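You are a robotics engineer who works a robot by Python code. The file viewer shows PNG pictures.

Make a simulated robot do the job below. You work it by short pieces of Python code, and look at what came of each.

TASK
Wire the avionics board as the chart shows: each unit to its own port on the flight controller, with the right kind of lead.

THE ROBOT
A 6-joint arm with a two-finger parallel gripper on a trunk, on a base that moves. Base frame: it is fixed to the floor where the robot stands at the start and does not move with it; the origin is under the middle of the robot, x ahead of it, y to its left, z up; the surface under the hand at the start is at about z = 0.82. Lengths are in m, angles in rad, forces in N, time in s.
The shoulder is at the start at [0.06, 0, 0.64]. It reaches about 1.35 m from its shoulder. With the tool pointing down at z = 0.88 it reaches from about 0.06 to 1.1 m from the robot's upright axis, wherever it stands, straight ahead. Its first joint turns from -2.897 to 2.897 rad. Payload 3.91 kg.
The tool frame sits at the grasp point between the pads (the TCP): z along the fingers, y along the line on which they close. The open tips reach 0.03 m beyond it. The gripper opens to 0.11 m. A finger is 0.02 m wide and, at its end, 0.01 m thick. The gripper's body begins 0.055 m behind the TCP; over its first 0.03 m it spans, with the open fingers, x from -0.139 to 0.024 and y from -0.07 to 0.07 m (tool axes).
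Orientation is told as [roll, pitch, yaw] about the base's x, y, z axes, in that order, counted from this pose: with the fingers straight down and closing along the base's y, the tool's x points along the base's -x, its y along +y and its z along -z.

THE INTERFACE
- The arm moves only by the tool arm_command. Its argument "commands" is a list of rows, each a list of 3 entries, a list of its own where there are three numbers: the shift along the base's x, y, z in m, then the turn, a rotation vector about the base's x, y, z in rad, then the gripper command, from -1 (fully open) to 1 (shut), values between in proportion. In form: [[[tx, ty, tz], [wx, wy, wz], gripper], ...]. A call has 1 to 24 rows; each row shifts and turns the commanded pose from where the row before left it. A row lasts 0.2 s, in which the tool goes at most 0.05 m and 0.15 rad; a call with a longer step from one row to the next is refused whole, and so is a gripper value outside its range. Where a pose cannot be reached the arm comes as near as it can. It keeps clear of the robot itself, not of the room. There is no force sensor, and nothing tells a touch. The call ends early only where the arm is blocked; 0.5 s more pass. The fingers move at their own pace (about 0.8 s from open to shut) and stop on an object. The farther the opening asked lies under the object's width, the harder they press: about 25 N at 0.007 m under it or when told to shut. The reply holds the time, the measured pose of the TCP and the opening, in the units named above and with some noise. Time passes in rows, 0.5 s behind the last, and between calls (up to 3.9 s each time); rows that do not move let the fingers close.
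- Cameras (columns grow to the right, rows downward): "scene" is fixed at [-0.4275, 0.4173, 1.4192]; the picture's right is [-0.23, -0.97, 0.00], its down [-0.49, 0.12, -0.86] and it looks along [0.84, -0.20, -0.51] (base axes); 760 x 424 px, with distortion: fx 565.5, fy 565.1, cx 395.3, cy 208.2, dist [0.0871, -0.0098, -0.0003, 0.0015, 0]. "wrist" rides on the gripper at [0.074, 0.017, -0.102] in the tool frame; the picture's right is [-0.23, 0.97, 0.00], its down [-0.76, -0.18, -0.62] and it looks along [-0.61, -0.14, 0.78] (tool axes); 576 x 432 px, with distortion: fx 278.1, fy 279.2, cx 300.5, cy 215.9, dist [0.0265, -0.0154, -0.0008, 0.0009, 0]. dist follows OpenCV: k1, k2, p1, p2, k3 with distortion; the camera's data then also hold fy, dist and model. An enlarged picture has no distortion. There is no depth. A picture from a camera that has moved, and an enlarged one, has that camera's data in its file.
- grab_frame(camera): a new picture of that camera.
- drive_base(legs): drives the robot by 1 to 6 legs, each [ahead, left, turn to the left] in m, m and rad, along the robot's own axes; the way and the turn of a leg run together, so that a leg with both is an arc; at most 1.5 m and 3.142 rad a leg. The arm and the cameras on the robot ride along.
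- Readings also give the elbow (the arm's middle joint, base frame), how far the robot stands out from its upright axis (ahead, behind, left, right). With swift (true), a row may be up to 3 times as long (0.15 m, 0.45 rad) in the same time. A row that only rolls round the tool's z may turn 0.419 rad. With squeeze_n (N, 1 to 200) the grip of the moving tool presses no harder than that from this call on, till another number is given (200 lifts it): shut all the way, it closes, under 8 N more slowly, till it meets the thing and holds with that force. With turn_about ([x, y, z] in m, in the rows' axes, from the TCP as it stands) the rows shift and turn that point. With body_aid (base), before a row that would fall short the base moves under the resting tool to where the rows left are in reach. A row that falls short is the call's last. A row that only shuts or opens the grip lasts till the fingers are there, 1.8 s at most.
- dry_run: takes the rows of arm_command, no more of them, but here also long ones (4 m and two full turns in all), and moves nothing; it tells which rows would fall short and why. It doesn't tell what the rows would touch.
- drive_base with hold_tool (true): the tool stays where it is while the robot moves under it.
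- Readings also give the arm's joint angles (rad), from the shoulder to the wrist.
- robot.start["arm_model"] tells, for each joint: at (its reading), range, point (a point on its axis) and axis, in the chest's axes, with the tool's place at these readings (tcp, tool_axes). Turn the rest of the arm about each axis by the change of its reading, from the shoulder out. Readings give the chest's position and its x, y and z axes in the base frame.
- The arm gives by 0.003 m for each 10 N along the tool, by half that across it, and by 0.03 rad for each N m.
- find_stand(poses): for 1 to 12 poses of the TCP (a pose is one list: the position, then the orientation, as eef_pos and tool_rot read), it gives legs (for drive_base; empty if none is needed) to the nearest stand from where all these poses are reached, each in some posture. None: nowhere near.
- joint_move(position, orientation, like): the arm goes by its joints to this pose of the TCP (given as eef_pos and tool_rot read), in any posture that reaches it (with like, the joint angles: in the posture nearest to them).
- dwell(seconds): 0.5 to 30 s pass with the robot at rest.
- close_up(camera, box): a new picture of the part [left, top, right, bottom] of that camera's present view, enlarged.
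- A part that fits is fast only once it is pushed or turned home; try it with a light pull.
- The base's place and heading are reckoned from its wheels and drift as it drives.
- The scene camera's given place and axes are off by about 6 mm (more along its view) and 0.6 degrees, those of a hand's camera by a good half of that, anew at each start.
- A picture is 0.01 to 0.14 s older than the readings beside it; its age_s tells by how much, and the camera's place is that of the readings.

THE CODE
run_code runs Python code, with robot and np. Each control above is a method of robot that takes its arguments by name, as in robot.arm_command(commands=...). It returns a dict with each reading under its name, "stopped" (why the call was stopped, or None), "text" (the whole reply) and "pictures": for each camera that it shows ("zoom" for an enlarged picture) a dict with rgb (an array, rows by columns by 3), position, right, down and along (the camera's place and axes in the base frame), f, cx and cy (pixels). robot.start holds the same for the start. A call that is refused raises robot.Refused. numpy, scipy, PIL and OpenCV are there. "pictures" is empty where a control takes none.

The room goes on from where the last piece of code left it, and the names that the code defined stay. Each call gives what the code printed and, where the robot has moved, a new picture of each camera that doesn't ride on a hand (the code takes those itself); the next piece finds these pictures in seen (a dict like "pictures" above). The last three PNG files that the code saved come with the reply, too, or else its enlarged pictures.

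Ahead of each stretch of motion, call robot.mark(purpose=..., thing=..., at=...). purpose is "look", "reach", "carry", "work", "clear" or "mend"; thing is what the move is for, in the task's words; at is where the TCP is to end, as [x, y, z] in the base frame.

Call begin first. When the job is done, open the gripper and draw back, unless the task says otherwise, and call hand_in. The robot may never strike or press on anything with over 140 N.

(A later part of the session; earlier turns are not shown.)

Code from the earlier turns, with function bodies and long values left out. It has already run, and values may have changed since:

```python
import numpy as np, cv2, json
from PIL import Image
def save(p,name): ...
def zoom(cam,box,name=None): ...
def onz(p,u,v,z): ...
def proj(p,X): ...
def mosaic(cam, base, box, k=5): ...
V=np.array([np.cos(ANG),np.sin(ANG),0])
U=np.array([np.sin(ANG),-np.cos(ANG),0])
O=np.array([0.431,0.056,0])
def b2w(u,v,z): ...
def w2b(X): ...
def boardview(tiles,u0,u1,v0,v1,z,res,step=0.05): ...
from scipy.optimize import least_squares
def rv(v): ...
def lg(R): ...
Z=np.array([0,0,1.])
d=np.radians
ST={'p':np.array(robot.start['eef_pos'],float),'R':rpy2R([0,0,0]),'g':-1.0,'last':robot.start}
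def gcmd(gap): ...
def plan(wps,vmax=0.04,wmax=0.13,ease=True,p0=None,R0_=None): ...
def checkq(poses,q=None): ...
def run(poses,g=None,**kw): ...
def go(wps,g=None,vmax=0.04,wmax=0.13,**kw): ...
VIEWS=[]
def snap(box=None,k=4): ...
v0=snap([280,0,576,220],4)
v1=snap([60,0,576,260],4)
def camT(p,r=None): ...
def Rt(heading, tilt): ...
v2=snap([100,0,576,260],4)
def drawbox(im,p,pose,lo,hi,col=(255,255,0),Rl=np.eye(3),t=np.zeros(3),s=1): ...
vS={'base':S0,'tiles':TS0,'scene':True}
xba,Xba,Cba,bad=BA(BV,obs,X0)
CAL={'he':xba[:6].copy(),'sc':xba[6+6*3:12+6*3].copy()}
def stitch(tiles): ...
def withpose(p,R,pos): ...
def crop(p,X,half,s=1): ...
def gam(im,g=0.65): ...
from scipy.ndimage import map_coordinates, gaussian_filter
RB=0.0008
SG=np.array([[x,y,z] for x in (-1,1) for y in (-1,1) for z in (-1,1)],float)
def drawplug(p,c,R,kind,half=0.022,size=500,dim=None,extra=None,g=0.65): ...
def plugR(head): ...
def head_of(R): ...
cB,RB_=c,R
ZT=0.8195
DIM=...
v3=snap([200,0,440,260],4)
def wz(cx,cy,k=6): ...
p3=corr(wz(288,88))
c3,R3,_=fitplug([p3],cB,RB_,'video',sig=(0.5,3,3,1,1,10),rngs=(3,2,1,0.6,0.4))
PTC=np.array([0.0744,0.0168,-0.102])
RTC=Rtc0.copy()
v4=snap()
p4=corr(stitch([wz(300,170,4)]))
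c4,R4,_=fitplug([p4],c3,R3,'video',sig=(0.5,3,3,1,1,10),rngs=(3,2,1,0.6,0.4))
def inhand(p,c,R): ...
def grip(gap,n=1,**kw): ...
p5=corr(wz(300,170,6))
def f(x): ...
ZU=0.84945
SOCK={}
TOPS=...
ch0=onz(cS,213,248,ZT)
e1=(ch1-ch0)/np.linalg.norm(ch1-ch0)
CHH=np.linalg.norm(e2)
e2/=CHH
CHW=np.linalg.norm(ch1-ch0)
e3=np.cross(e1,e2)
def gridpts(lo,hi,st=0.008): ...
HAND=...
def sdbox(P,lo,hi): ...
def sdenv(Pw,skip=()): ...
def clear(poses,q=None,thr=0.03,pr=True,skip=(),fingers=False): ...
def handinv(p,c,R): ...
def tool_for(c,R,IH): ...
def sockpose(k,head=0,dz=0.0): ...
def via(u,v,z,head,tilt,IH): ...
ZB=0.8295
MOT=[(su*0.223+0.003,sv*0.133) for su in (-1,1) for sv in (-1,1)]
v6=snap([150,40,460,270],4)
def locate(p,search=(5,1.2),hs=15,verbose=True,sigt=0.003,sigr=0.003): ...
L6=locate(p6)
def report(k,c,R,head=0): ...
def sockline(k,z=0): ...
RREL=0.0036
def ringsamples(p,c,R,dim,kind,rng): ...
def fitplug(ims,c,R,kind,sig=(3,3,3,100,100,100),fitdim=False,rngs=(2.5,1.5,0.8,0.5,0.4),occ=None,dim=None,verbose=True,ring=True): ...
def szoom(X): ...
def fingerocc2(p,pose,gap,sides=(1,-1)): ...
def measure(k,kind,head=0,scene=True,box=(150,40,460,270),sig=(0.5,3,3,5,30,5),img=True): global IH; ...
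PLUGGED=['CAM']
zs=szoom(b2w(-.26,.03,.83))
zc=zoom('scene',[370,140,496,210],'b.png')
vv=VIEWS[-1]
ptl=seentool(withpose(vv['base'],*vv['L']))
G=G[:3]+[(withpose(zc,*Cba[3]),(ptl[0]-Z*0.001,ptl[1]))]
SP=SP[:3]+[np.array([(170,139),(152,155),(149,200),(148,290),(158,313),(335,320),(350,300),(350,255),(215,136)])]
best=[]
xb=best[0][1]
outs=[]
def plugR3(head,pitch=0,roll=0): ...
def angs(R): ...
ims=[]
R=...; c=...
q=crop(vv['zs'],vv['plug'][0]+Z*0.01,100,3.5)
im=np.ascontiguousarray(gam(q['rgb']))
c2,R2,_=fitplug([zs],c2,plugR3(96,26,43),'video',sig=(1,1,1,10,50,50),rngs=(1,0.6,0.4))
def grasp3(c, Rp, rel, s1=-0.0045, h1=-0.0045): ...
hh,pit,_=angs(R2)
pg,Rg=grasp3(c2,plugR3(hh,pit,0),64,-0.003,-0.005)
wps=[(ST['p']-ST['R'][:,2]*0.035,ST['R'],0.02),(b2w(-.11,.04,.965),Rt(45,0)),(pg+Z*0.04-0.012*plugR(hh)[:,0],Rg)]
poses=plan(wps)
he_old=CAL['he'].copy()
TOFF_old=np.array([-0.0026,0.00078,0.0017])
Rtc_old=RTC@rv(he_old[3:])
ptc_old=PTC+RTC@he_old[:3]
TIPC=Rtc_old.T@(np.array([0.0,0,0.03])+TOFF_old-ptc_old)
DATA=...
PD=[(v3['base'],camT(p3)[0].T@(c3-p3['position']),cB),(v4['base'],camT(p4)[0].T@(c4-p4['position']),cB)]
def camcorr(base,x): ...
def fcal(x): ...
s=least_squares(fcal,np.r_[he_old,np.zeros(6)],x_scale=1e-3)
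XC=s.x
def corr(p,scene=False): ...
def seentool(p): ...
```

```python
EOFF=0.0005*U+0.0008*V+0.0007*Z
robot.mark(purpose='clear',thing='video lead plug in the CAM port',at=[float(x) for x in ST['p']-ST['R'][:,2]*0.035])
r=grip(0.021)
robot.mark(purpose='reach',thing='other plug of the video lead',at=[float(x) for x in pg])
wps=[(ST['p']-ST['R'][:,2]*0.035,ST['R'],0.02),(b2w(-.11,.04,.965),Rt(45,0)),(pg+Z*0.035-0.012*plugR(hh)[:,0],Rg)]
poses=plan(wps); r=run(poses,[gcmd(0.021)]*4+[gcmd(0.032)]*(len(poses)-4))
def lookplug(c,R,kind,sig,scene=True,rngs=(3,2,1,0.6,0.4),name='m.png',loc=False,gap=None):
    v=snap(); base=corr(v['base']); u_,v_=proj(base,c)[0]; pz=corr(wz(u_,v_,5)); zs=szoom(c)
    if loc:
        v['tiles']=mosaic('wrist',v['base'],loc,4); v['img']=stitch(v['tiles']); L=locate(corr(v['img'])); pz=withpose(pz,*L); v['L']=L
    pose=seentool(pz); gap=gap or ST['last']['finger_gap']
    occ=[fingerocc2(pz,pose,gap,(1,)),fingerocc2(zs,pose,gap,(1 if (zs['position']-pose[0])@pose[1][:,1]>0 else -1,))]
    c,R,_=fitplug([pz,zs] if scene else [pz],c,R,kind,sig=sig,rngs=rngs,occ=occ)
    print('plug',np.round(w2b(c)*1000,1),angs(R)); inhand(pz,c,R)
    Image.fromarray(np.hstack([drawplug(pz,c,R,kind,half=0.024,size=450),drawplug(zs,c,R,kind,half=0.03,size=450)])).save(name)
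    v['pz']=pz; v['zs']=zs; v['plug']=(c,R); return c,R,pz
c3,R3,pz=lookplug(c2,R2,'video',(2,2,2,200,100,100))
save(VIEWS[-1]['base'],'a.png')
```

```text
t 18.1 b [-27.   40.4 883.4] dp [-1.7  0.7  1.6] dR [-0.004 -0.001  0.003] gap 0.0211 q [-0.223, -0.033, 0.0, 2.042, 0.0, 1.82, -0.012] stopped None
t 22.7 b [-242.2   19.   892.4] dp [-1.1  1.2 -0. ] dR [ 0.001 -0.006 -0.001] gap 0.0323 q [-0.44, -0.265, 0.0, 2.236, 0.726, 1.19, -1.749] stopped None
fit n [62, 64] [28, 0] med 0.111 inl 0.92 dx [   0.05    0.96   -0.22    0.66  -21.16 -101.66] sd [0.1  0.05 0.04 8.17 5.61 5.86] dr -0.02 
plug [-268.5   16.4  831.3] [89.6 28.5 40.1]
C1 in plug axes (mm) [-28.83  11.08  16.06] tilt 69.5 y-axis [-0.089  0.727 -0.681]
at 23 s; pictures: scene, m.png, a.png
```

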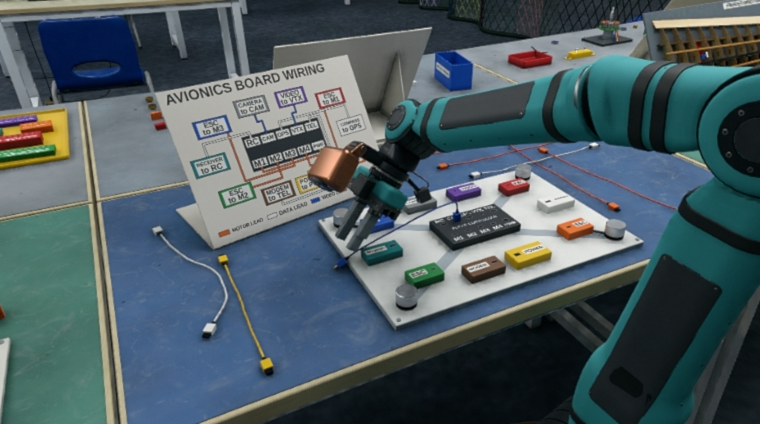

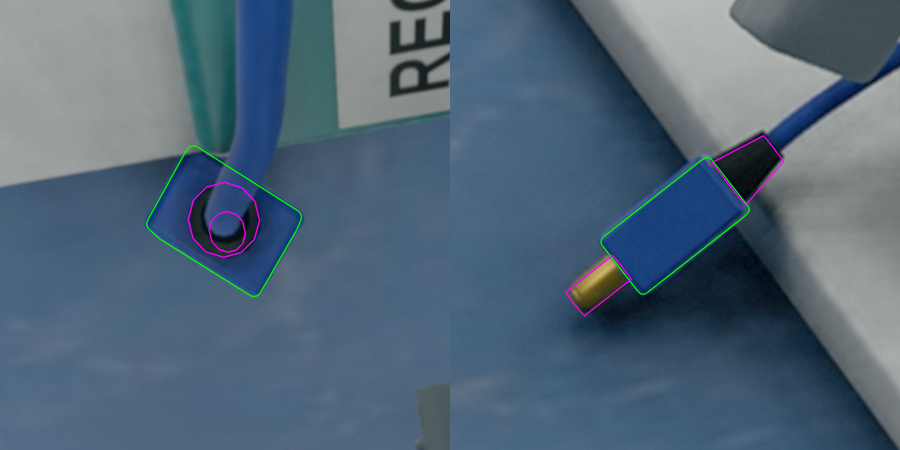

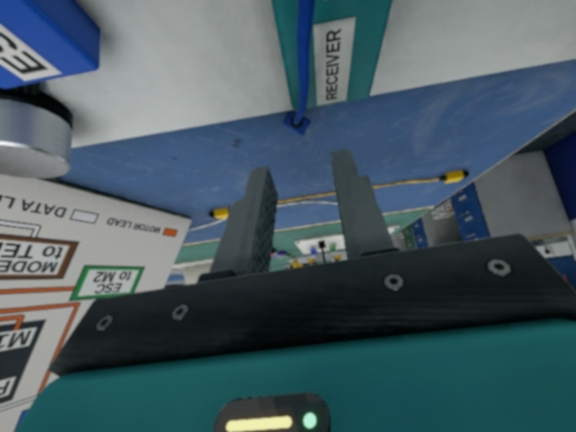

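```python
def fingerpts(gap):
    P=[]
    for sg in (1,-1):
        a=gridpts([-.01,gap/2,0.004],[.01,gap/2+0.010,.03],0.002); a=a[(np.maximum(abs(a[:,0])-.007,0)**2+np.maximum(a[:,1]-gap/2-.007,0)**2+np.maximum(a[:,2]-.027,0)**2*(a[:,1]>gap/2+.004)<=0.0031**2)]
        b=gridpts([-.01,gap/2,-0.05],[.01,gap/2+0.015,.005],0.004); P.append(np.vstack([a,b])*[1,sg,1])
    return np.vstack(P)
def fclear(p,R,gap,skip=()):
    o=sdenv(p+fingerpts(gap)@R.T,skip); s=sorted(((v.min(),k) for k,v in o.items()))[:3]; return ' '.join('%s %.1f'%(k,m*1000) for m,k in s)
for rho in (15,25,35,40):
    for rel in (62,68):
        pg,Rg=grasp3(c3,plugR3(89.6,28.5,rho),rel,-0.002,-0.003)
        print(rho,rel,fclear(pg,Rg,0.023),end=' '); clear([(pg,Rg)],thr=0.02)
```

```text
15 62 board 4.6 table 6.7 RECEIVER 19.2 clear:  | q [-0.49 -0.21  0.    2.24  0.67  1.17 -1.4 ]
15 68 board 3.7 table 6.7 RECEIVER 15.6 clear:  | q [-0.45 -0.22  0.    2.27  0.78  1.17 -1.5 ]
25 62 board 2.1 table 4.6 RECEIVER 20.1 clear: body/blue 18@0 | q [-0.47 -0.17  0.    2.22  0.69  1.25 -1.28]
25 68 board 1.3 table 4.6 RECEIVER 16.8 clear: body/blue 14@0 | q [-0.43 -0.19  0.    2.26  0.79  1.23 -1.36]
35 62 board -0.3 table 2.8 RECEIVER 19.9 clear: body/blue 9@0 | q [-0.45 -0.14  0.    2.21  0.72  1.32 -1.16]
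35 68 board -1.0 table 2.8 RECEIVER 16.8 clear: body/blue 8@0 | q [-0.42 -0.16  0.    2.25  0.81  1.29 -1.22]
40 62 board -0.9 table 2.0 RECEIVER 19.8 clear: body/blue 6@0, body/motor1 15@0 | q [-0.44 -0.12  0.    2.2   0.73  1.36 -1.1 ]
40 68 board -1.6 table 2.0 RECEIVER 16.7 clear: body/blue 6@0, body/motor1 19@0, body/board 19@0 | q [-0.41 -0.14  0.    2.24  0.82  1.32 -1.16]
at 23 s; pictures: none, as the robot has not moved
```

```python
Rp=plugR3(89.6,28.5,36); pg,Rg=grasp3(c3,Rp,62,-0.002,-0.002); print(fclear(pg,Rg,0.023))
ap=Rp[:,2]*0.7-Rg[:,2]*0.7
wps=[(pg+ap*0.018-EOFF,Rg),(pg-EOFF,Rg,0.01)]
poses=plan(wps,vmax=0.02); clear(poses); print([fclear(p,R,0.023).split()[1] for p,R in poses])
r=run(poses,gcmd(0.023))
c4,R4,pz=lookplug(c3,R3,'video',(2,2,2,200,100,100),scene=False,rngs=(2,1,0.6,0.4))
```

```text
board -0.0 table 3.4 RECEIVER 20.6
clear: body/blue 9@8, body/motor1 20@8, body/board 28@8 | q [-0.45 -0.14  0.    2.21  0.72  1.33 -1.15]
['24.5', '27.5', '26.4', '22.5', '17.9', '12.6', '6.3', '1.6', '0.5']
t 24.8 b [-257.3   30.6  864.2] dp [2.5 1.8 7.4] dR [ 0.008 -0.012  0.002] gap 0.0227 q [-0.454, -0.145, 0.0, 2.197, 0.724, 1.33, -1.15] stopped None
fit n [63] [28] med 0.031 inl 1.00 dx [ -1.16  -0.87  -0.16  10.12  -1.4  -75.79] sd [ 1.21  0.15  0.05 12.21  6.12  7.87] dr -0.06 
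plug [-267.1   16.9  831.3] [85.7 31.2 38.7]
C1 in plug axes (mm) [-3.01  1.63  3.67] tilt 62.3 y-axis [-0.077  0.993 -0.093]
at 25 s; pictures: scene, m.png
```

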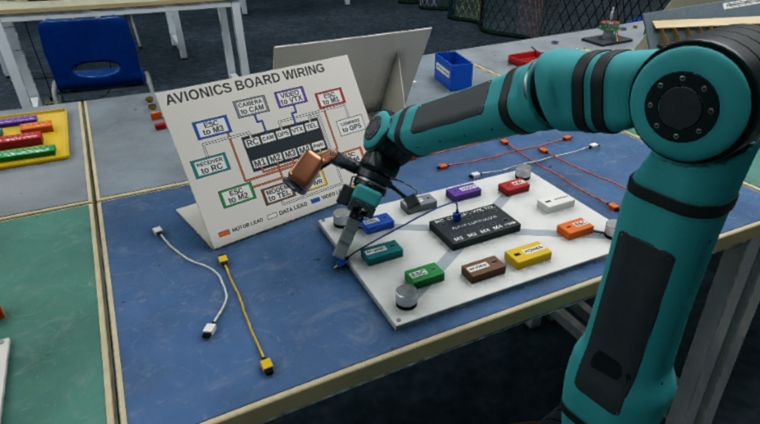

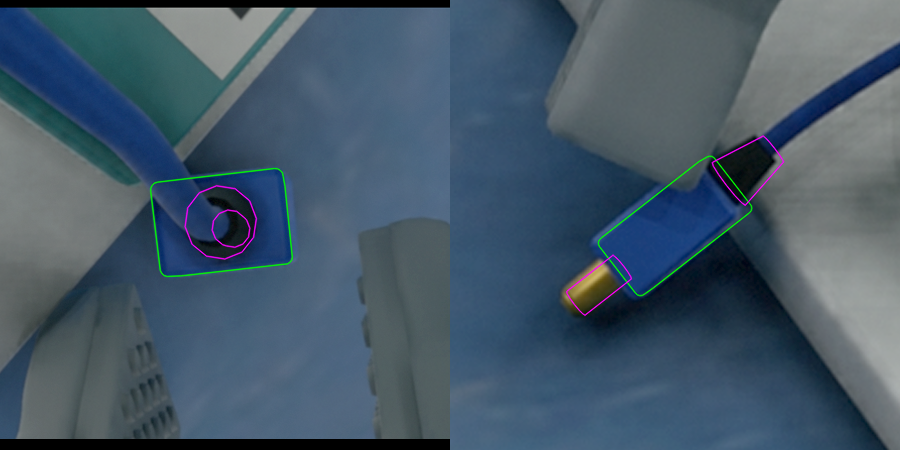

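```python
v=VIEWS[-1]; save(v['base'],'a.png'); zc=withpose(zoom('scene',[300,175,426,275]),*Cba[3])
im=np.ascontiguousarray(gam(zc['rgb'],0.8))
E=np.array([b2w(-.255,-.172,ZB),b2w(-.255,.175,ZB),b2w(.262,.175,ZB)]); cv2.polylines(im,[proj(zc,E).astype(np.int32)],False,(255,255,0),1)
Image.fromarray(im).save('b.png')
im=boardview([vS['cimg']],-0.3,0.3,-0.2,0.2,ZB,0.0005,0.02); Image.fromarray(im).save('c.png')
print(clear([seentool(pz)],thr=0.03)); print(fclear(*seentool(pz),0.023))
```

```text
clear: body/blue 14@0, body/motor1 23@0 | q [-0.45 -0.14  0.    2.2   0.72  1.33 -1.15]
{('body', 'blue'): (np.float64(0.014082742808529164), 0), ('body', 'motor1'): (np.float64(0.023101320574248806), 0)}
board 3.8 table 8.8 RECEIVER 23.7
at 25 s; pictures: a.png, b.png, c.png
```

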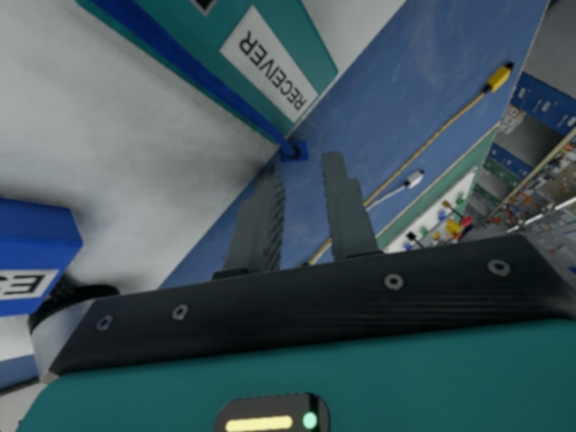

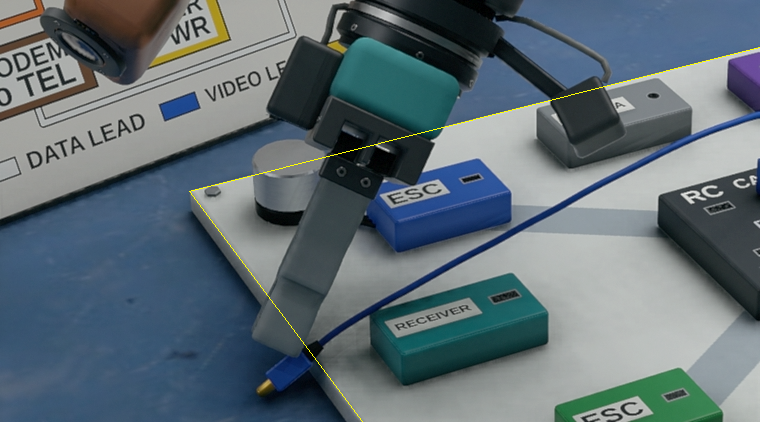

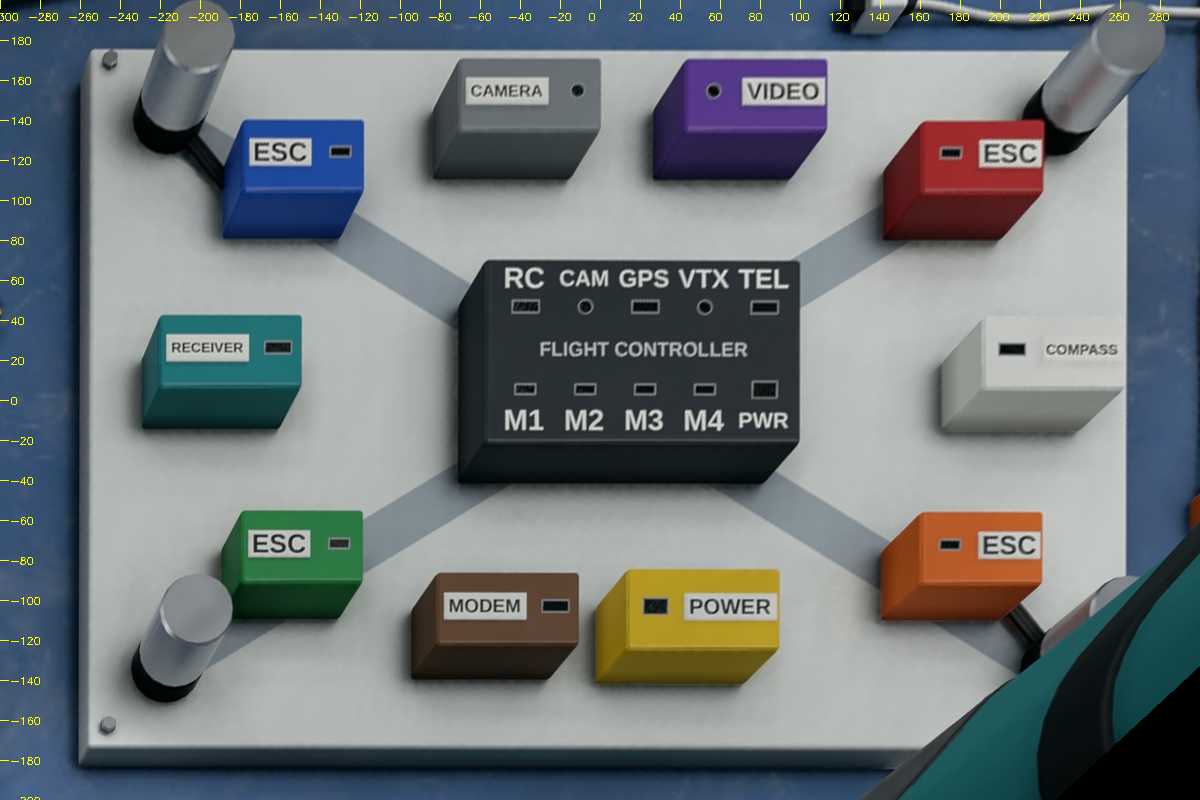

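```python
ZB=0.8317
def sdenv(Pw,skip=()):
    P=w2b(Pw); o={}
    o['table']=sdbox(P,[-3,-0.228,0.78],[3,1.2,ZT]); o['board']=sdbox(P,[-.2575,-.176,0.8],[.2625,.175,ZB])
    for k,(a,b,c,e_) in TOPS.items(): o[k]=sdbox(P,[a/1e3,c/1e3,0.8],[b/1e3,e_/1e3,ZU])
    for i,(a,b) in enumerate(MOT):
        q=np.stack([np.hypot(P[:,0]-a,P[:,1]-b)-0.017,P[:,2]-0.862],1); o['motor%d'%i]=np.linalg.norm(np.maximum(q,0),axis=1)+np.minimum(q.max(1),0)
    for k in PLUGGED:
        a,b,_=SOCK[k]; o['plug_'+k]=np.minimum(sdbox(P,[a-.007,b-.005,0.8],[a+.007,b+.005,ZU+0.018]),sdbox(P,[a-.003,b-.003,0.8],[a+.003,b+.003,ZU+0.026]))
    o['chart']=sdbox((Pw-ch0)@np.stack([e1,e2,e3],1),[0,0,-0.012],[CHW,CHH,0.002])
    return {k:v for k,v in o.items() if k not in skip}
def fingerpts(gap):
    a=gridpts([-.01,gap/2,0.004],[.01,gap/2+0.010,.03],0.002); b=gridpts([-.01,gap/2,-0.05],[.01,gap/2+0.015,.005],0.004); P=np.vstack([a,b]); return np.vstack([P,P*[1,-1,1]])
print('now',fclear(*seentool(pz),0.023))
def overlap(rel,s1,h1,H=0.0094):
    x,z=np.meshgrid(np.linspace(-.009,.009,37),np.linspace(-H/2,H/2,19)); a=d(rel); dx=x-s1; dz=z-h1
    m=(dx*np.sin(a)-dz*np.cos(a)<0)&(dx*np.cos(a)+dz*np.sin(a)>0)&(dx*np.cos(a)+dz*np.sin(a)<0.02)
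    return m.mean()*18*H*1e3, z[m].mean()*1e3 if m.any() else 0
cP=c3; out=[]; FP=fingerpts(0.019)
for rho in (15,20,25,30,35):
    for rel in (52,57,62):
        s1=0.0075-0.02*np.cos(d(rel))
        for h1 in (-0.005,-0.0035,-0.002,-0.001,0):
            pg,Rg=grasp3(cP,plugR3(88,29.5,rho),rel,s1,h1); m=sdbox(w2b(pg+FP@Rg.T),[-.2575,-.176,0.8],[.2625,.175,ZB]).min()
            if m>0: print(rho,rel,round(s1*1e3,1),h1*1e3,'clear %.1f'%(m*1e3),np.round(overlap(rel,s1,h1),1)); break
```

```text
now board -0.6 table 5.7 RECEIVER 23.7
15 52 -4.8 -3.5 clear 0.1 [53.2  1.8]
15 57 -3.4 -3.5 clear 0.4 [56.8  1.8]
15 62 -1.9 -3.5 clear 0.2 [61.9  1.7]
20 52 -4.8 -1.0 clear 0.7 [30.1  2.8]
20 57 -3.4 -2.0 clear 0.3 [41.6  2.4]
20 62 -1.9 -2.0 clear 0.1 [46.2  2.4]
25 52 -4.8 0.0 clear 0.1 [21.9  3.2]
25 57 -3.4 0.0 clear 0.4 [23.8  3.3]
25 62 -1.9 0.0 clear 0.1 [26.   3.3]
at 25 s; pictures: none, as the robot has not moved
```

```python
robot.mark(purpose='mend',thing='other plug of the video lead: clear the board edge and grasp it',at=[float(x) for x in pg])
Rp=plugR3(88,29.5,13); pg,Rg=grasp3(cP,Rp,60,-0.0025,-0.003); print(fclear(pg,Rg,0.023))
pm,Rm=grasp3(cP,plugR3(88,29.5,24),61,-0.0025,0.005)
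poses=plan([(pm,Rm),(pg-EOFF,Rg)],vmax=0.01,wmax=0.1); print([fclear(p,R,0.023).split()[1] for p,R in poses])
r=run(poses,gcmd(0.023))
c4,R4,pz=lookplug(c3,R3,'video',(2,2,2,200,100,100),scene=False,rngs=(2,1,0.6,0.4))
```

```text
board 0.9 table 6.3 RECEIVER 20.6
['-0.8', '2.7', '3.6', '2.4', '0.7']
t 26.4 b [-256.7   19.7  861.7] dp [ 0.2 -1.6  2. ] dR [-0.001  0.003 -0.003] gap 0.0232 q [-0.518, -0.223, 0.0, 2.234, 0.613, 1.148, -1.349] stopped None
fit n [61] [27] med 0.034 inl 0.99 dx [ -0.99  -1.25  -0.28  10.51  30.95 -99.67] sd [ 1.26  0.19  0.04 11.91  6.15  8.28] dr -0.05 
plug [-267.1   17.1  830.9] [85.8 33.5 38.7]
C1 in plug axes (mm) [-1.96 -0.22 -2.43] tilt 64.9 y-axis [-0.05   0.891 -0.45 ]
at 26 s; pictures: scene, m.png
```

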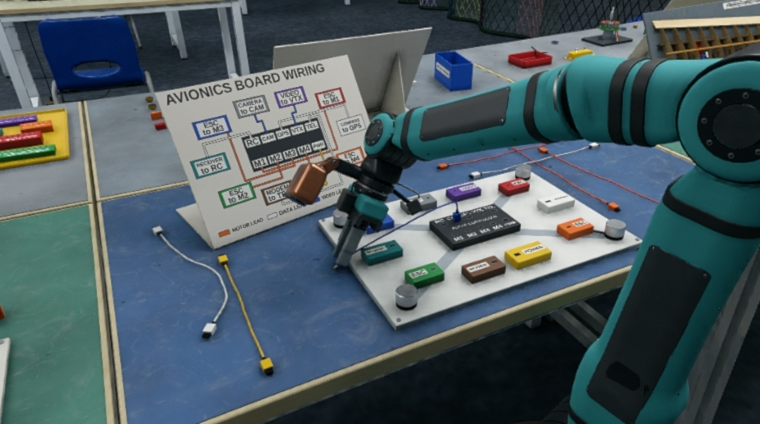

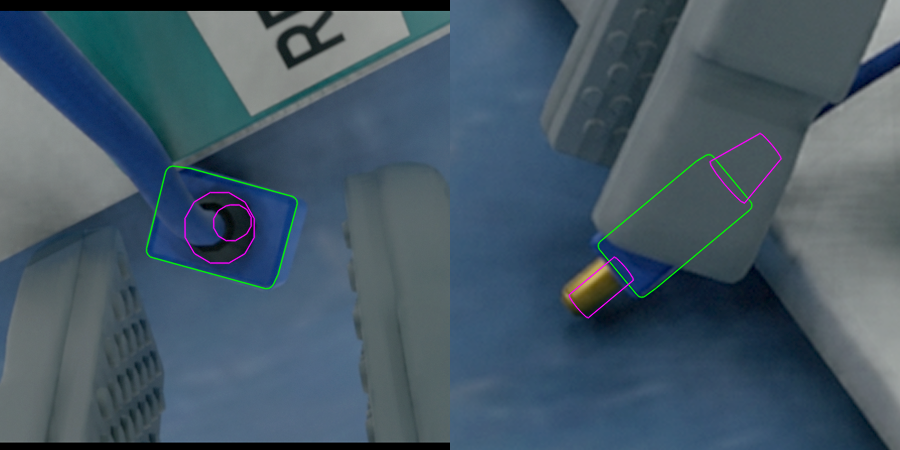

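```python
r=grip(None)
v=snap(); pz=corr(wz(300,170,6)); zs=szoom(c4)
Image.fromarray(np.hstack([drawplug(pz,c4,R4,'video',half=0.02,size=450),drawplug(zs,c4,R4,'video',half=0.03,size=450)])).save('m.png')
```

```text
t 26.9 b [-258.5   20.8  860.4] dp [0.9 0.4 0.7] dR [-0.003  0.004 -0.   ] gap 0.0132 q [-0.518, -0.223, 0.0, 2.234, 0.613, 1.148, -1.347] stopped None
at 27 s; pictures: scene, m.png
```

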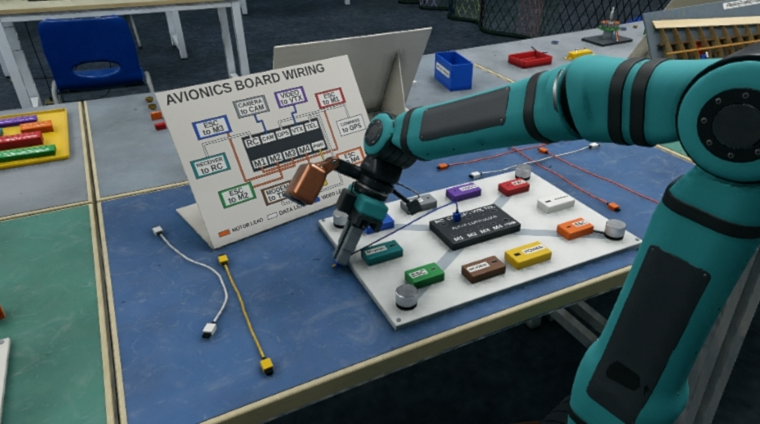

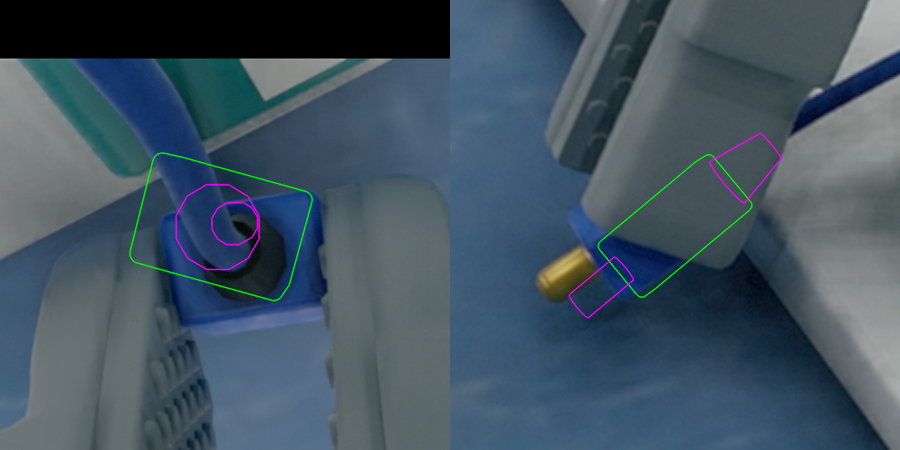

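```python
def IH_of(rel,s1,h1):
    pt,Rt_=grasp3(np.zeros(3),np.eye(3),rel,s1,h1); return -Rt_.T@pt,Rt_.T
def fit_inhand(pz,kind,IH0,zs=None,sig=(0.7,0.3,3,5,150,5),rngs=(2.5,1.5,1,0.6,0.4),w=None):
    pose=seentool(pz); w=w or DIM[kind][1]; ims=[pz]; occ=[fingerocc2(pz,pose,w,(1,))]
    if zs is not None: ims.append(zs); occ.append(fingerocc2(zs,pose,w,(1 if (zs['position']-pose[0])@pose[1][:,1]>0 else -1,)))
    c,R,_=fitplug(ims,pose[0]+pose[1]@IH0[0],pose[1]@IH0[1],kind,sig=sig,rngs=rngs,occ=occ); inhand(pz,c,R); return c,R
c5,R5=fit_inhand(pz,'video',IH_of(57,-0.003,-0.0045),zs,sig=(2,0.3,3,5,150,5))
Image.fromarray(np.hstack([drawplug(pz,c5,R5,'video',half=0.016,size=450),drawplug(zs,c5,R5,'video',half=0.03,size=450)])).save('m.png')
IH=handinv(pz,c5,R5)
for h in (0,-20,-30,-45,-90,180):
    p,R=tool_for(*sockpose('CAMERA',h,0),IH); print(h,fclear(p,R,0.0134),end=' '); clear([(p,R)],q=[-0.2,0.1,0,1.9,0,1.7,-d(h)])
```

```text
fit n [47, 32] [26, 0] med 0.095 inl 0.79 dx [ 1.24  0.12 -0.29  2.17 34.85 -1.9 ] sd [0.11 0.07 0.06 4.82 6.78 4.88] dr 0.01 
C1 in plug axes (mm) [-4.09 -0.13 -4.35] tilt 59.0 y-axis [-0.002  1.    -0.002]
0 CAMERA 2.8 board 20.5 table 32.7 clear: copper/chart 0@0 | q [-0.23  0.09  0.    1.87 -0.    1.72 -0.01]
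-20 CAMERA 2.8 board 20.5 VIDEO 31.3 clear: copper/chart 29@0 | q [-0.16  0.08  0.    1.88  0.14  1.7   0.25]
-30 CAMERA 2.8 board 20.5 VIDEO 30.2 clear:  | q [-0.13  0.07  0.    1.9   0.21  1.67  0.38]
-45 CAMERA 2.8 board 20.5 VIDEO 29.3 clear:  | q [-0.08  0.04  0.    1.93  0.31  1.62  0.57]
-90 CAMERA 3.0 board 20.5 table 32.7 clear: copper/red 10@0, copper/VIDEO 20@0, copper/board 24@0 | q [ 0.02 -0.09  0.    2.07  0.54  1.34  1.15]
180 CAMERA 2.8 board 20.5 table 32.7 clear: copper/FC 6@0, copper/plug_CAM 20@0, copper/board 24@0 | q [-0.23 -0.34  0.    2.28  0.    0.66 -3.15]
at 27 s; pictures: m.png
```

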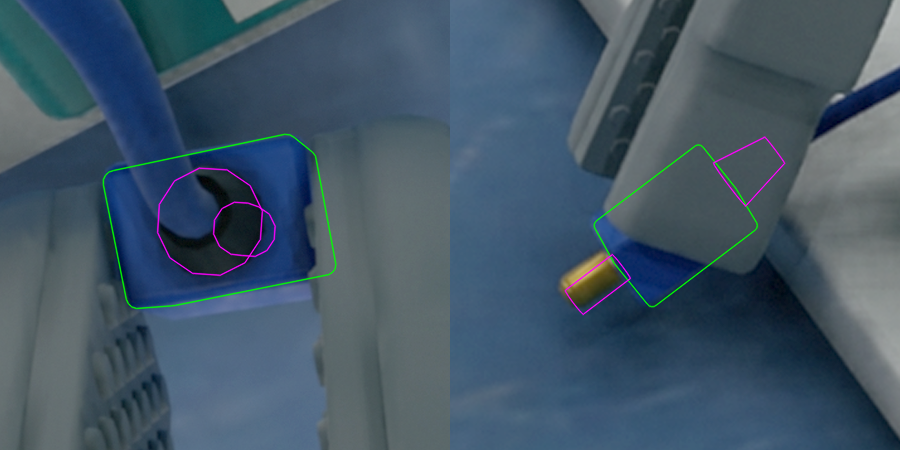

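```python
IH=IH_of(55.5,-0.0042,-0.0045)
def hover(k,head,dz): 
    p,R=tool_for(*sockpose(k,head,0.0075+dz),IH); return p-EOFF,R
wps=[(ST['p']+Z*0.03+U*0.012,ST['R']),via(-.16,.06,.90,40,0,IH),hover('CAMERA',-30,0.02),(*hover('CAMERA',-30,0.005),0.012)]
poses=plan(wps); print(len(poses),checkq(poses)[1]); res=clear(poses,fingers=True)
assert min(m for (k,o),(m,n) in res.items() if n>0)>0.003
robot.mark(purpose='carry',thing='video lead plug to the camera unit',at=[float(x) for x in hover('CAMERA',-30,-0.0075)[0]])
r=run(poses)
c,R=measure('CAMERA','video',head=-30,box=(100,0,500,270),sig=(2,0.5,2,5,80,5))
Image.fromarray(cv2.resize(VIEWS[-1]['img']['rgb'],None,fx=0.5,fy=0.5,interpolation=cv2.INTER_AREA)).save('a.png')
```

```text
21 [2.33888093 1.19544208 0.3543314  2.26108056 0.2421313  1.65999962]
clear: fingers/board 14@0, fingers/CAMERA 14@20, fingers/RECEIVER 21@1, fingers/table 26@0 | q [-0.12  0.08  0.    1.87  0.23  1.74  0.38]
t 31.6 b [-18.1 139.2 894.1] dp [-1.8 -2.1  0.6] dR [-0.001 -0.001  0.001] gap 0.0131 q [-0.119, 0.075, 0.0, 1.88, 0.23, 1.742, 0.384] stopped None
loc n 100 med 0.081 inl 0.90 dx [-0.6  -0.58  0.35  1.14  2.25 -2.4 ] sd [0.07 0.09 0.14 1.19 0.85 0.44]
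fit n [48, 66] [27, 0] med 0.086 inl 0.85 dx [ 0.1   0.29 -0.56  1.88 67.87  5.81] sd [0.07 0.05 0.05 4.61 6.27 4.02] dr -0.04 
C1 in plug axes (mm) [-4.03 -0.27 -4.22] tilt 59.4 y-axis [ 0.006  1.    -0.002]
tip-socket (u,v,z) mm [ 0.44 -2.38  4.05] rot err mrad (u,v,z) [-60.  40.  -3.]
at 32 s; pictures: scene, m.png, a.png
```

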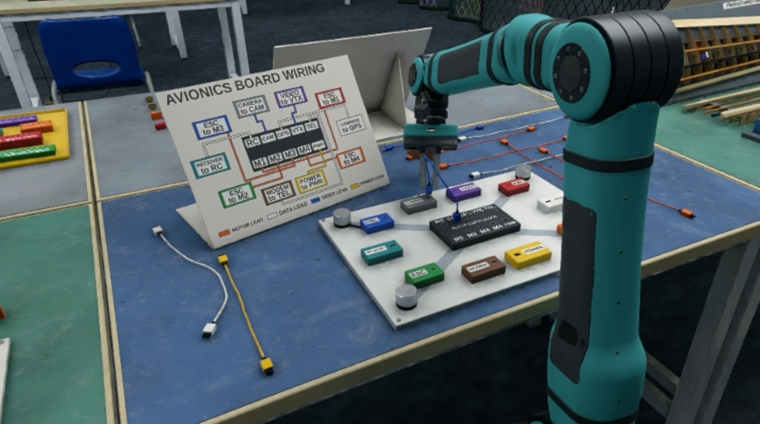

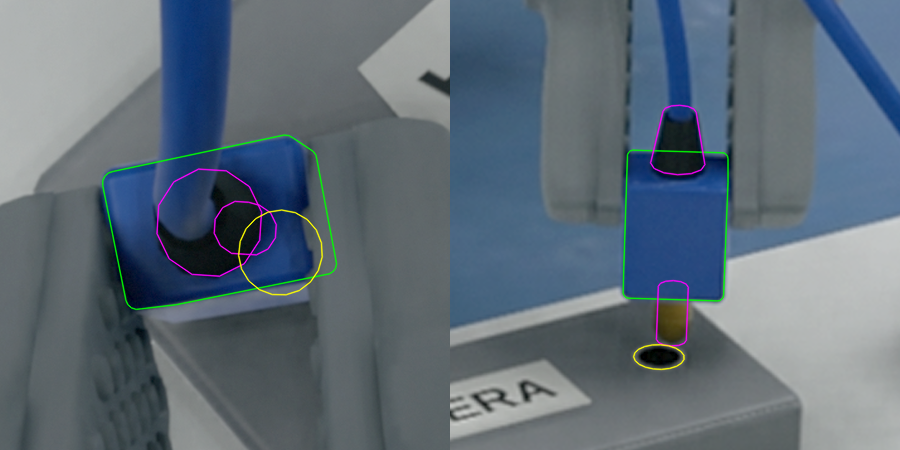

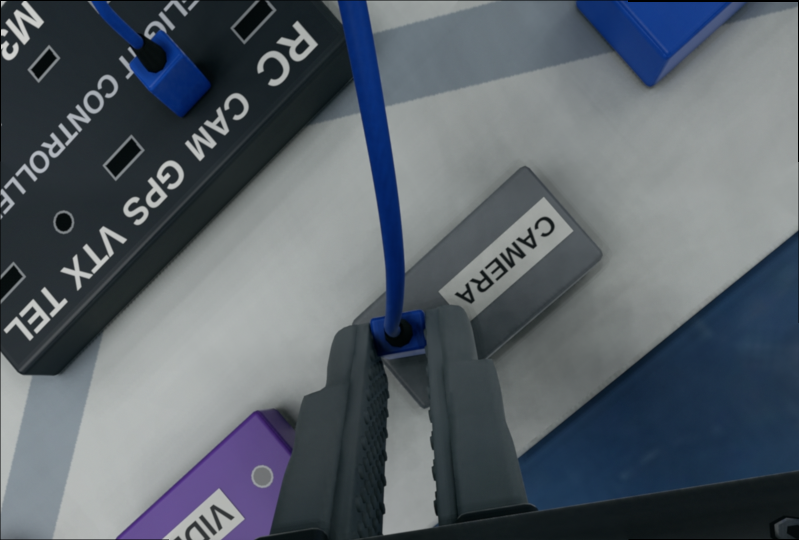

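```python
def tcam(p):  # picture posed in tool axes
    Rtc=RTC@rv(XC[3:6]); q={k:v for k,v in p.items()}; return withpose(q,Rtc,np.array([0,0,0.03])-Rtc@TIPC)
def gradn(p,A,B,n=14):
    if '_g' not in p:
        L=np.sqrt(p['rgb'].astype(np.float32)+4); p['_g']=[[gaussian_filter(L[...,k],1.0,order=o) for k in range(3)] for o in ((0,1),(1,0))]
    uv=proj(p,A+np.linspace(0,1,n)[:,None]*(B-A)); t=uv[-1]-uv[0]; t/=np.linalg.norm(t)+1e-9
    g=np.stack([map_coordinates(p['_g'][0][k],[uv[:,1],uv[:,0]],order=1)*t[1]-map_coordinates(p['_g'][1][k],[uv[:,1],uv[:,0]],order=1)*t[0] for k in range(3)],1)
    return np.linalg.norm(np.median(g,0))
def rearfit(q,IH_,kind,dim,rngs=(2.5,1.5,0.8,0.5)):
    # centre of the rear face from the relief's ring (depth kept)
    c,R=IH_
    for rng in rngs:
        E=ringsamples(q,c,R,dim,kind,rng); e,n,qq,pm=[np.array([a[m] for a in E]) for m in range(4)]
        vd=c-R[:,0]*dim[0]/2-q['position']; vd/=np.linalg.norm(vd); b1=np.cross(vd,R[:,2]); b1/=np.linalg.norm(b1); b2=np.cross(vd,b1)
        fr=lambda x: np.r_[((proj(q,c+(x[0]*b1+x[1]*b2)*1e-3+(np.array([-dim[0]/2,0,0])+(RREL+x[2]*1e-3)*e)@R.T)-qq)*n).sum(1)/pm,x[2]*0.5]
        s=least_squares(fr,np.zeros(3),loss='cauchy',f_scale=max(0.08,rng*0.2)); c=c+(s.x[0]*b1+s.x[1]*b2)*1e-3
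    return c,len(E),np.median(abs(s.fun)),s.x[2]
def handfit(pzs,IH_,kind,dim=None,span=8,verbose=True):
    dim=dim or DIM[kind]; L,W,H=dim; qs=[tcam(p) for p in pzs]; R=IH_[1]
    c,n,med,dr=rearfit(qs[-1],IH_,kind,dim); rc=c-R[:,0]*L/2; ds=np.arange(-span,span+.01,0.1); sc=[]; sep=[]
    for dl in ds:
        R2=R@rv([0,d(dl),0]); vw=(qs[0]['position']-rc)@R2; sgn=1 if vw[2]>0 else -1; zz=sgn*(H/2-0.00005)
        sep.append((abs(vw[2])-H/2)/abs(vw[0])*L*1e3)
        sc.append([gradn(q,rc+R2@[L-RB,-W*0.38,zz],rc+R2@[L-RB,W*0.22,zz]) for q in qs])
    sc=np.array(sc); sep=np.array(sep); s=np.exp(np.log(sc+1e-3).mean(1))*(sep>0.4)
    pk=[i for i in range(1,len(ds)-1) if s[i]>s[i-1] and s[i]>=s[i+1] and sep[i-1]>0.4 and sep[i+1]>0.4]; pk.sort(key=lambda i:-s[i])
    rel0=np.degrees(np.arctan2(R[2,0],-R[2,2]))
    if verbose: print('ring n',n,'med %.2f dr %.2f'%(med,dr),'rel cands',[(round(rel0+ds[i],1),round(float(s[i]),2)) for i in pk[:4]])
    R2=R@rv([0,d(ds[pk[0]] if pk else 0),0]); return rc+R2[:,0]*L/2,R2
v=VIEWS[-1]
IH2=handfit([pz,v['pz']],(IH[0],IH_of(56,0,0)[1]),'video')
print('check on first plug'); IHa=handfit([p5,VIEWS[7]['pz'],VIEWS[8]['pz']],IH_of(51,-0.0055,-0.004),'video'); print(IHa[0]*1e3)
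pt,Rt_=seentool(v['pz']); c,R=pt+Rt_@IH2[0],Rt_@IH2[1]; inhand(v['pz'],c,R); report('CAMERA',c,R,-30)
Image.fromarray(np.hstack([drawplug(v['pz'],c,R,'video',half=0.016,size=450),drawplug(v['zs'],c,R,'video',half=0.025,size=450)])).save('m.png')
zz=zoom('scene',[370,110,496,230],'a.png')
```

```text
ring n 27 med 0.05 dr -0.02 rel cands [(np.float64(54.0), 0.7), (np.float64(54.3), 0.68), (np.float64(56.8), 0.08), (np.float64(55.8), 0.07)]
check on first plug
ring n 29 med 0.05 dr -0.02 rel cands [(np.float64(50.4), 1.18), (np.float64(57.3), 0.18), (np.float64(54.9), 0.07), (np.float64(55.4), 0.07)]
[ 3.20688019  0.07686229 31.62877196]
C1 in plug axes (mm) [-4.47 -0.16 -4.65] tilt 54.0 y-axis [-0.  1. -0.]
tip-socket (u,v,z) mm [ 1.83 -0.44  3.96] rot err mrad (u,v,z) [ 19. -12.  -1.]
at 32 s; pictures: m.png, a.png
```

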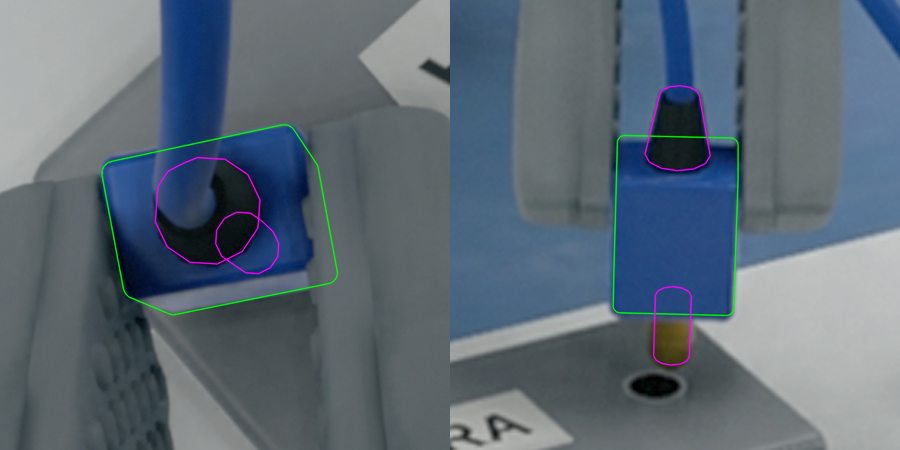

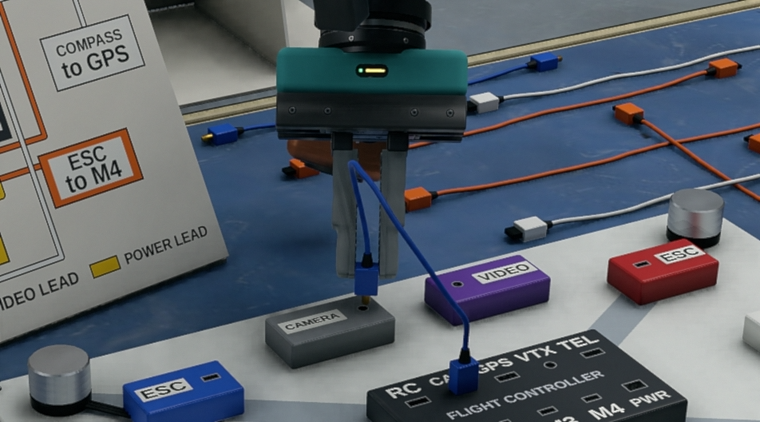

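```python
PZ=[pz,v['pz']]; IH=IH2; IH=(IH[0]+0.0004*IH[1][:,0],IH[1]); c=c+0.0004*R[:,0]
TIPL=0.0165
def align(k,head,c,R,dz,vmax=0.01):
    cs,Rs=sockpose(k,head); dR=Rs@R.T
    if SOCK[k][2]=='video': w=lg(dR); w[2]=0; dR=rv(w)
    tip=c+R[:,0]*TIPL; tgt=b2w(*SOCK[k][:2],ZU+dz); arm=ST['R']@(IH[0]+IH[1][:,0]*TIPL)
    return (ST['p']+arm+(tgt-tip)-dR@arm,dR@ST['R'],vmax)
def measure(k,head=0,box=(100,0,500,270),refit=True,img=True,dim=None,span=4,scene=True):
    global IH
    kind=SOCK[k][2]; v=snap(list(box),4); v['img']=stitch(v['tiles']); v['tiles']=[]; L=locate(corr(v['img'])); v['L']=L
    pz=withpose(wz(300,170,6),*L); pt,Rt_=seentool(pz)
    if refit: PZ.append(pz); IH=handfit(PZ[-2:],IH,kind,dim=dim,span=span)
    c,R=pt+Rt_@IH[0],Rt_@IH[1]; zs=szoom(c); inhand(pz,c,R); report(k,c,R,head)
    if img: Image.fromarray(np.hstack([drawplug(pz,c,R,kind,half=0.016,size=400,dim=dim,extra=[(sockline(k),(255,255,0))]),drawplug(zs,c,R,kind,half=0.025,size=400,dim=dim,extra=[(sockline(k),(255,255,0))])])).save('m.png')
    v['pz']=pz; v['zs']=zs; v['plug']=(c,R)
    for o in VIEWS[:-6]:
        if o not in (): 
            for kk in ('pz','zs'):
                if kk in o:
                    for k2 in [x for x in o[kk] if x.startswith('_')]: del o[kk][k2]
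    return c,R
r=go([align('CAMERA',-30,c,R,0.001)])
c,R=measure('CAMERA',-30)
```

```text
t 32.1 b [-21.7 141.9 892.8] dp [-0.9  0.5  2.3] dR [-0.006 -0.004  0.001] gap 0.0131 q [-0.12, 0.084, 0.0, 1.878, 0.236, 1.752, 0.386] stopped None
loc n 96 med 0.085 inl 0.91 dx [-0.42 -1.1   0.02 -0.46  0.83 -1.88] sd [0.07 0.09 0.15 1.2  0.88 0.45]
ring n 28 med 0.05 dr 0.00 rel cands [(np.float64(54.0), 1.37), (np.float64(50.3), 0.12), (np.float64(56.7), 0.11), (np.float64(56.3), 0.1)]
C1 in plug axes (mm) [-4.86 -0.12 -4.58] tilt 54.0 y-axis [-0.  1.  0.]
tip-socket (u,v,z) mm [-0.39  0.58  1.96] rot err mrad (u,v,z) [ 3. -5. -1.]
at 32 s; pictures: scene, m.png
```

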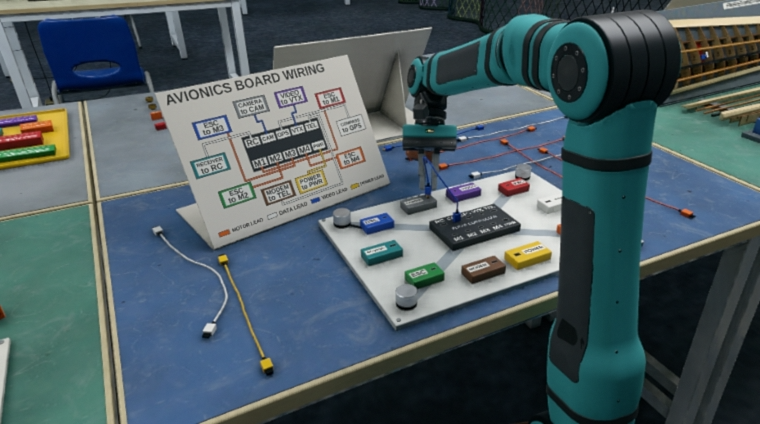

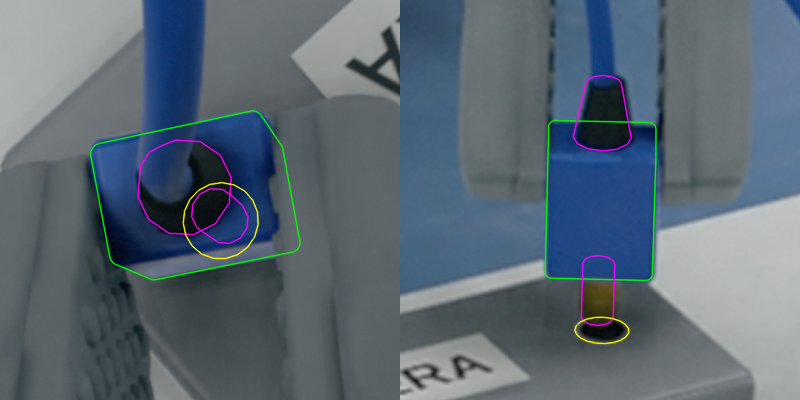

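```python
def push(k,head,c,R,over=0.005,fine=0.0004):
    p,R2,_=align(k,head,c,R,fine); pe=p-Z*(fine+0.0076+over)
    robot.mark(purpose='work',thing='push the plug home in '+k,at=[float(x) for x in pe])
    poses=[(p,R2)]+[(p+(pe-p)*s,R2) for s in (0.12,0.35,0.6,0.82,1.0)]
    return run(poses)
r=push('CAMERA',-30,c,R)
c,R=measure('CAMERA',-30)
```

```text
t 33.4 b [-19.6 141.  882.7] dp [-1.  -1.1  6.9] dR [-0.002  0.006  0.003] gap 0.0131 q [-0.119, 0.093, 0.0, 1.888, 0.241, 1.745, 0.375] stopped None
loc n 80 med 0.081 inl 0.93 dx [-0.7  -1.7   0.05  0.13  3.84 -2.7 ] sd [0.06 0.09 0.15 1.35 1.03 0.52]
ring n 28 med 0.04 dr -0.00 rel cands [(np.float64(54.1), 1.41), (np.float64(56.4), 0.25), (np.float64(56.0), 0.24), (np.float64(56.9), 0.23)]
C1 in plug axes (mm) [-4.85 -0.11 -4.6 ] tilt 54.1 y-axis [-0.  1.  0.]
tip-socket (u,v,z) mm [ 0.07 -0.16 -7.39] rot err mrad (u,v,z) [-9.  7.  1.]
at 33 s; pictures: scene, m.png
```

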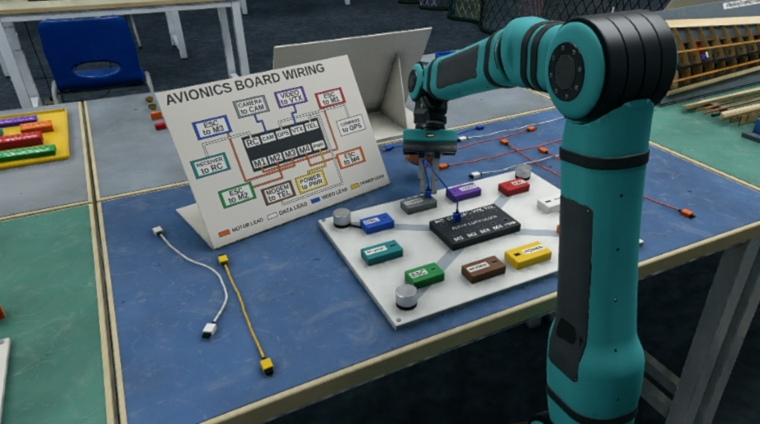

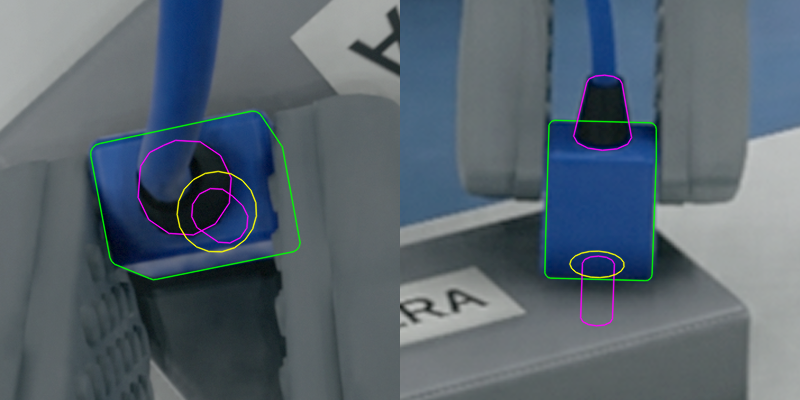

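```python
def tug(k,head,up=0.0072,**kw):
    run([(ST['p']+Z*up*s,ST['R']) for s in (0.6,1.0)])
    c,R=measure(k,head,refit=False,img=False); pt,Rt_=seentool(VIEWS[-1]['pz'])
    print('pull (mm of arm give) %.1f'%((ST['p']+ST['R']@[0,0,.03]+EOFF-pt-Rt_@[0,0,.03])[2]*1e3)); return c,R
c,R=tug('CAMERA',-30)
zz=zoom('scene',[130,200,330,390],'a.png')
```

```text
t 34.2 b [-20.2 142.5 884.1] dp [ 0.3 -0.1  1.1] dR [-0.01  -0.004  0.006] gap 0.0131 q [-0.122, 0.089, 0.0, 1.888, 0.234, 1.74, 0.38] stopped None
loc n 80 med 0.080 inl 0.93 dx [-1.15  0.14  0.37  0.14  4.62 -2.01] sd [0.06 0.09 0.16 1.34 1.04 0.51]
C1 in plug axes (mm) [-4.85 -0.11 -4.6 ] tilt 54.1 y-axis [-0.  1. -0.]
tip-socket (u,v,z) mm [-0.09  0.02 -6.89] rot err mrad (u,v,z) [-3. -2.  3.]
pull (mm of arm give) 1.4
at 34 s; pictures: scene, a.png
```

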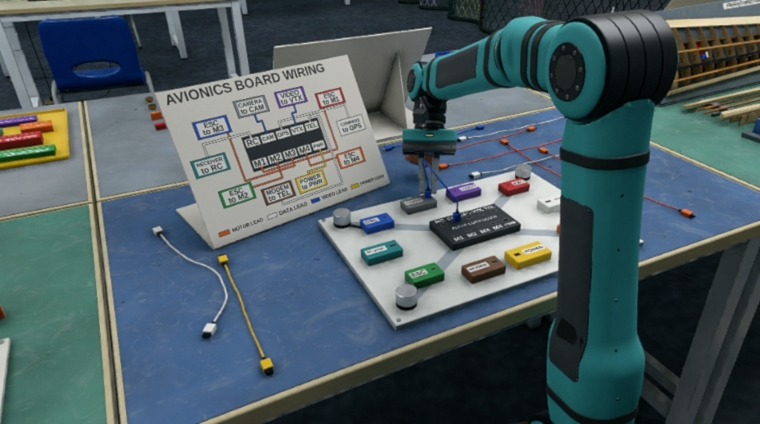

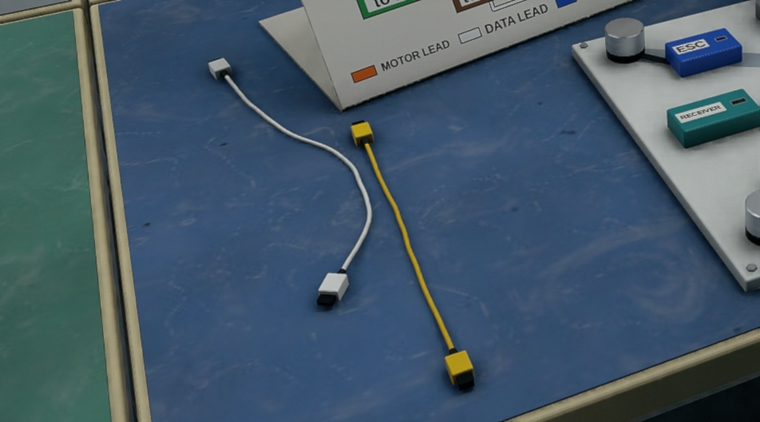

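```python
MV=[v for v in VIEWS if 'L' in v and 'zs' in v]
X=b2w(*SOCK['CAMERA'][:2],ZU+0.008); X1=b2w(*SOCK['CAM'][:2],ZU+0.008)
a=[gam(crop(v['zs'],X,45,5)['rgb']) for v in MV[-2:]]; b=[gam(crop(v['zs'],X1,45,5)['rgb']) for v in MV[4:6]]
for im in a+b:
    for y in range(0,450,50): im[y,:15]=(255,255,0); im[y,-15:]=(255,255,0)
Image.fromarray(np.vstack([np.hstack(a+[np.abs(a[0].astype(int)-a[1]).clip(0,60).astype(np.uint8)*4]),np.hstack(b+[np.abs(b[0].astype(int)-b[1]).clip(0,60).astype(np.uint8)*4])])).save('a.png')
for v in MV[-2:]+MV[4:6]:
    c_,R_=v['plug']; c2_,_,_=fitplug([v['zs']],c_,R_,'video',sig=(2,0.01,0.01,1,1,1),rngs=(1,0.6,0.4),verbose=False); print((c2_[2]-ZU-0.009)*1e3)
```

```text
0.15958269512284828
0.25138579285467233
-0.17338027420809277
-0.14468206250783067
at 34 s; pictures: a.png
```

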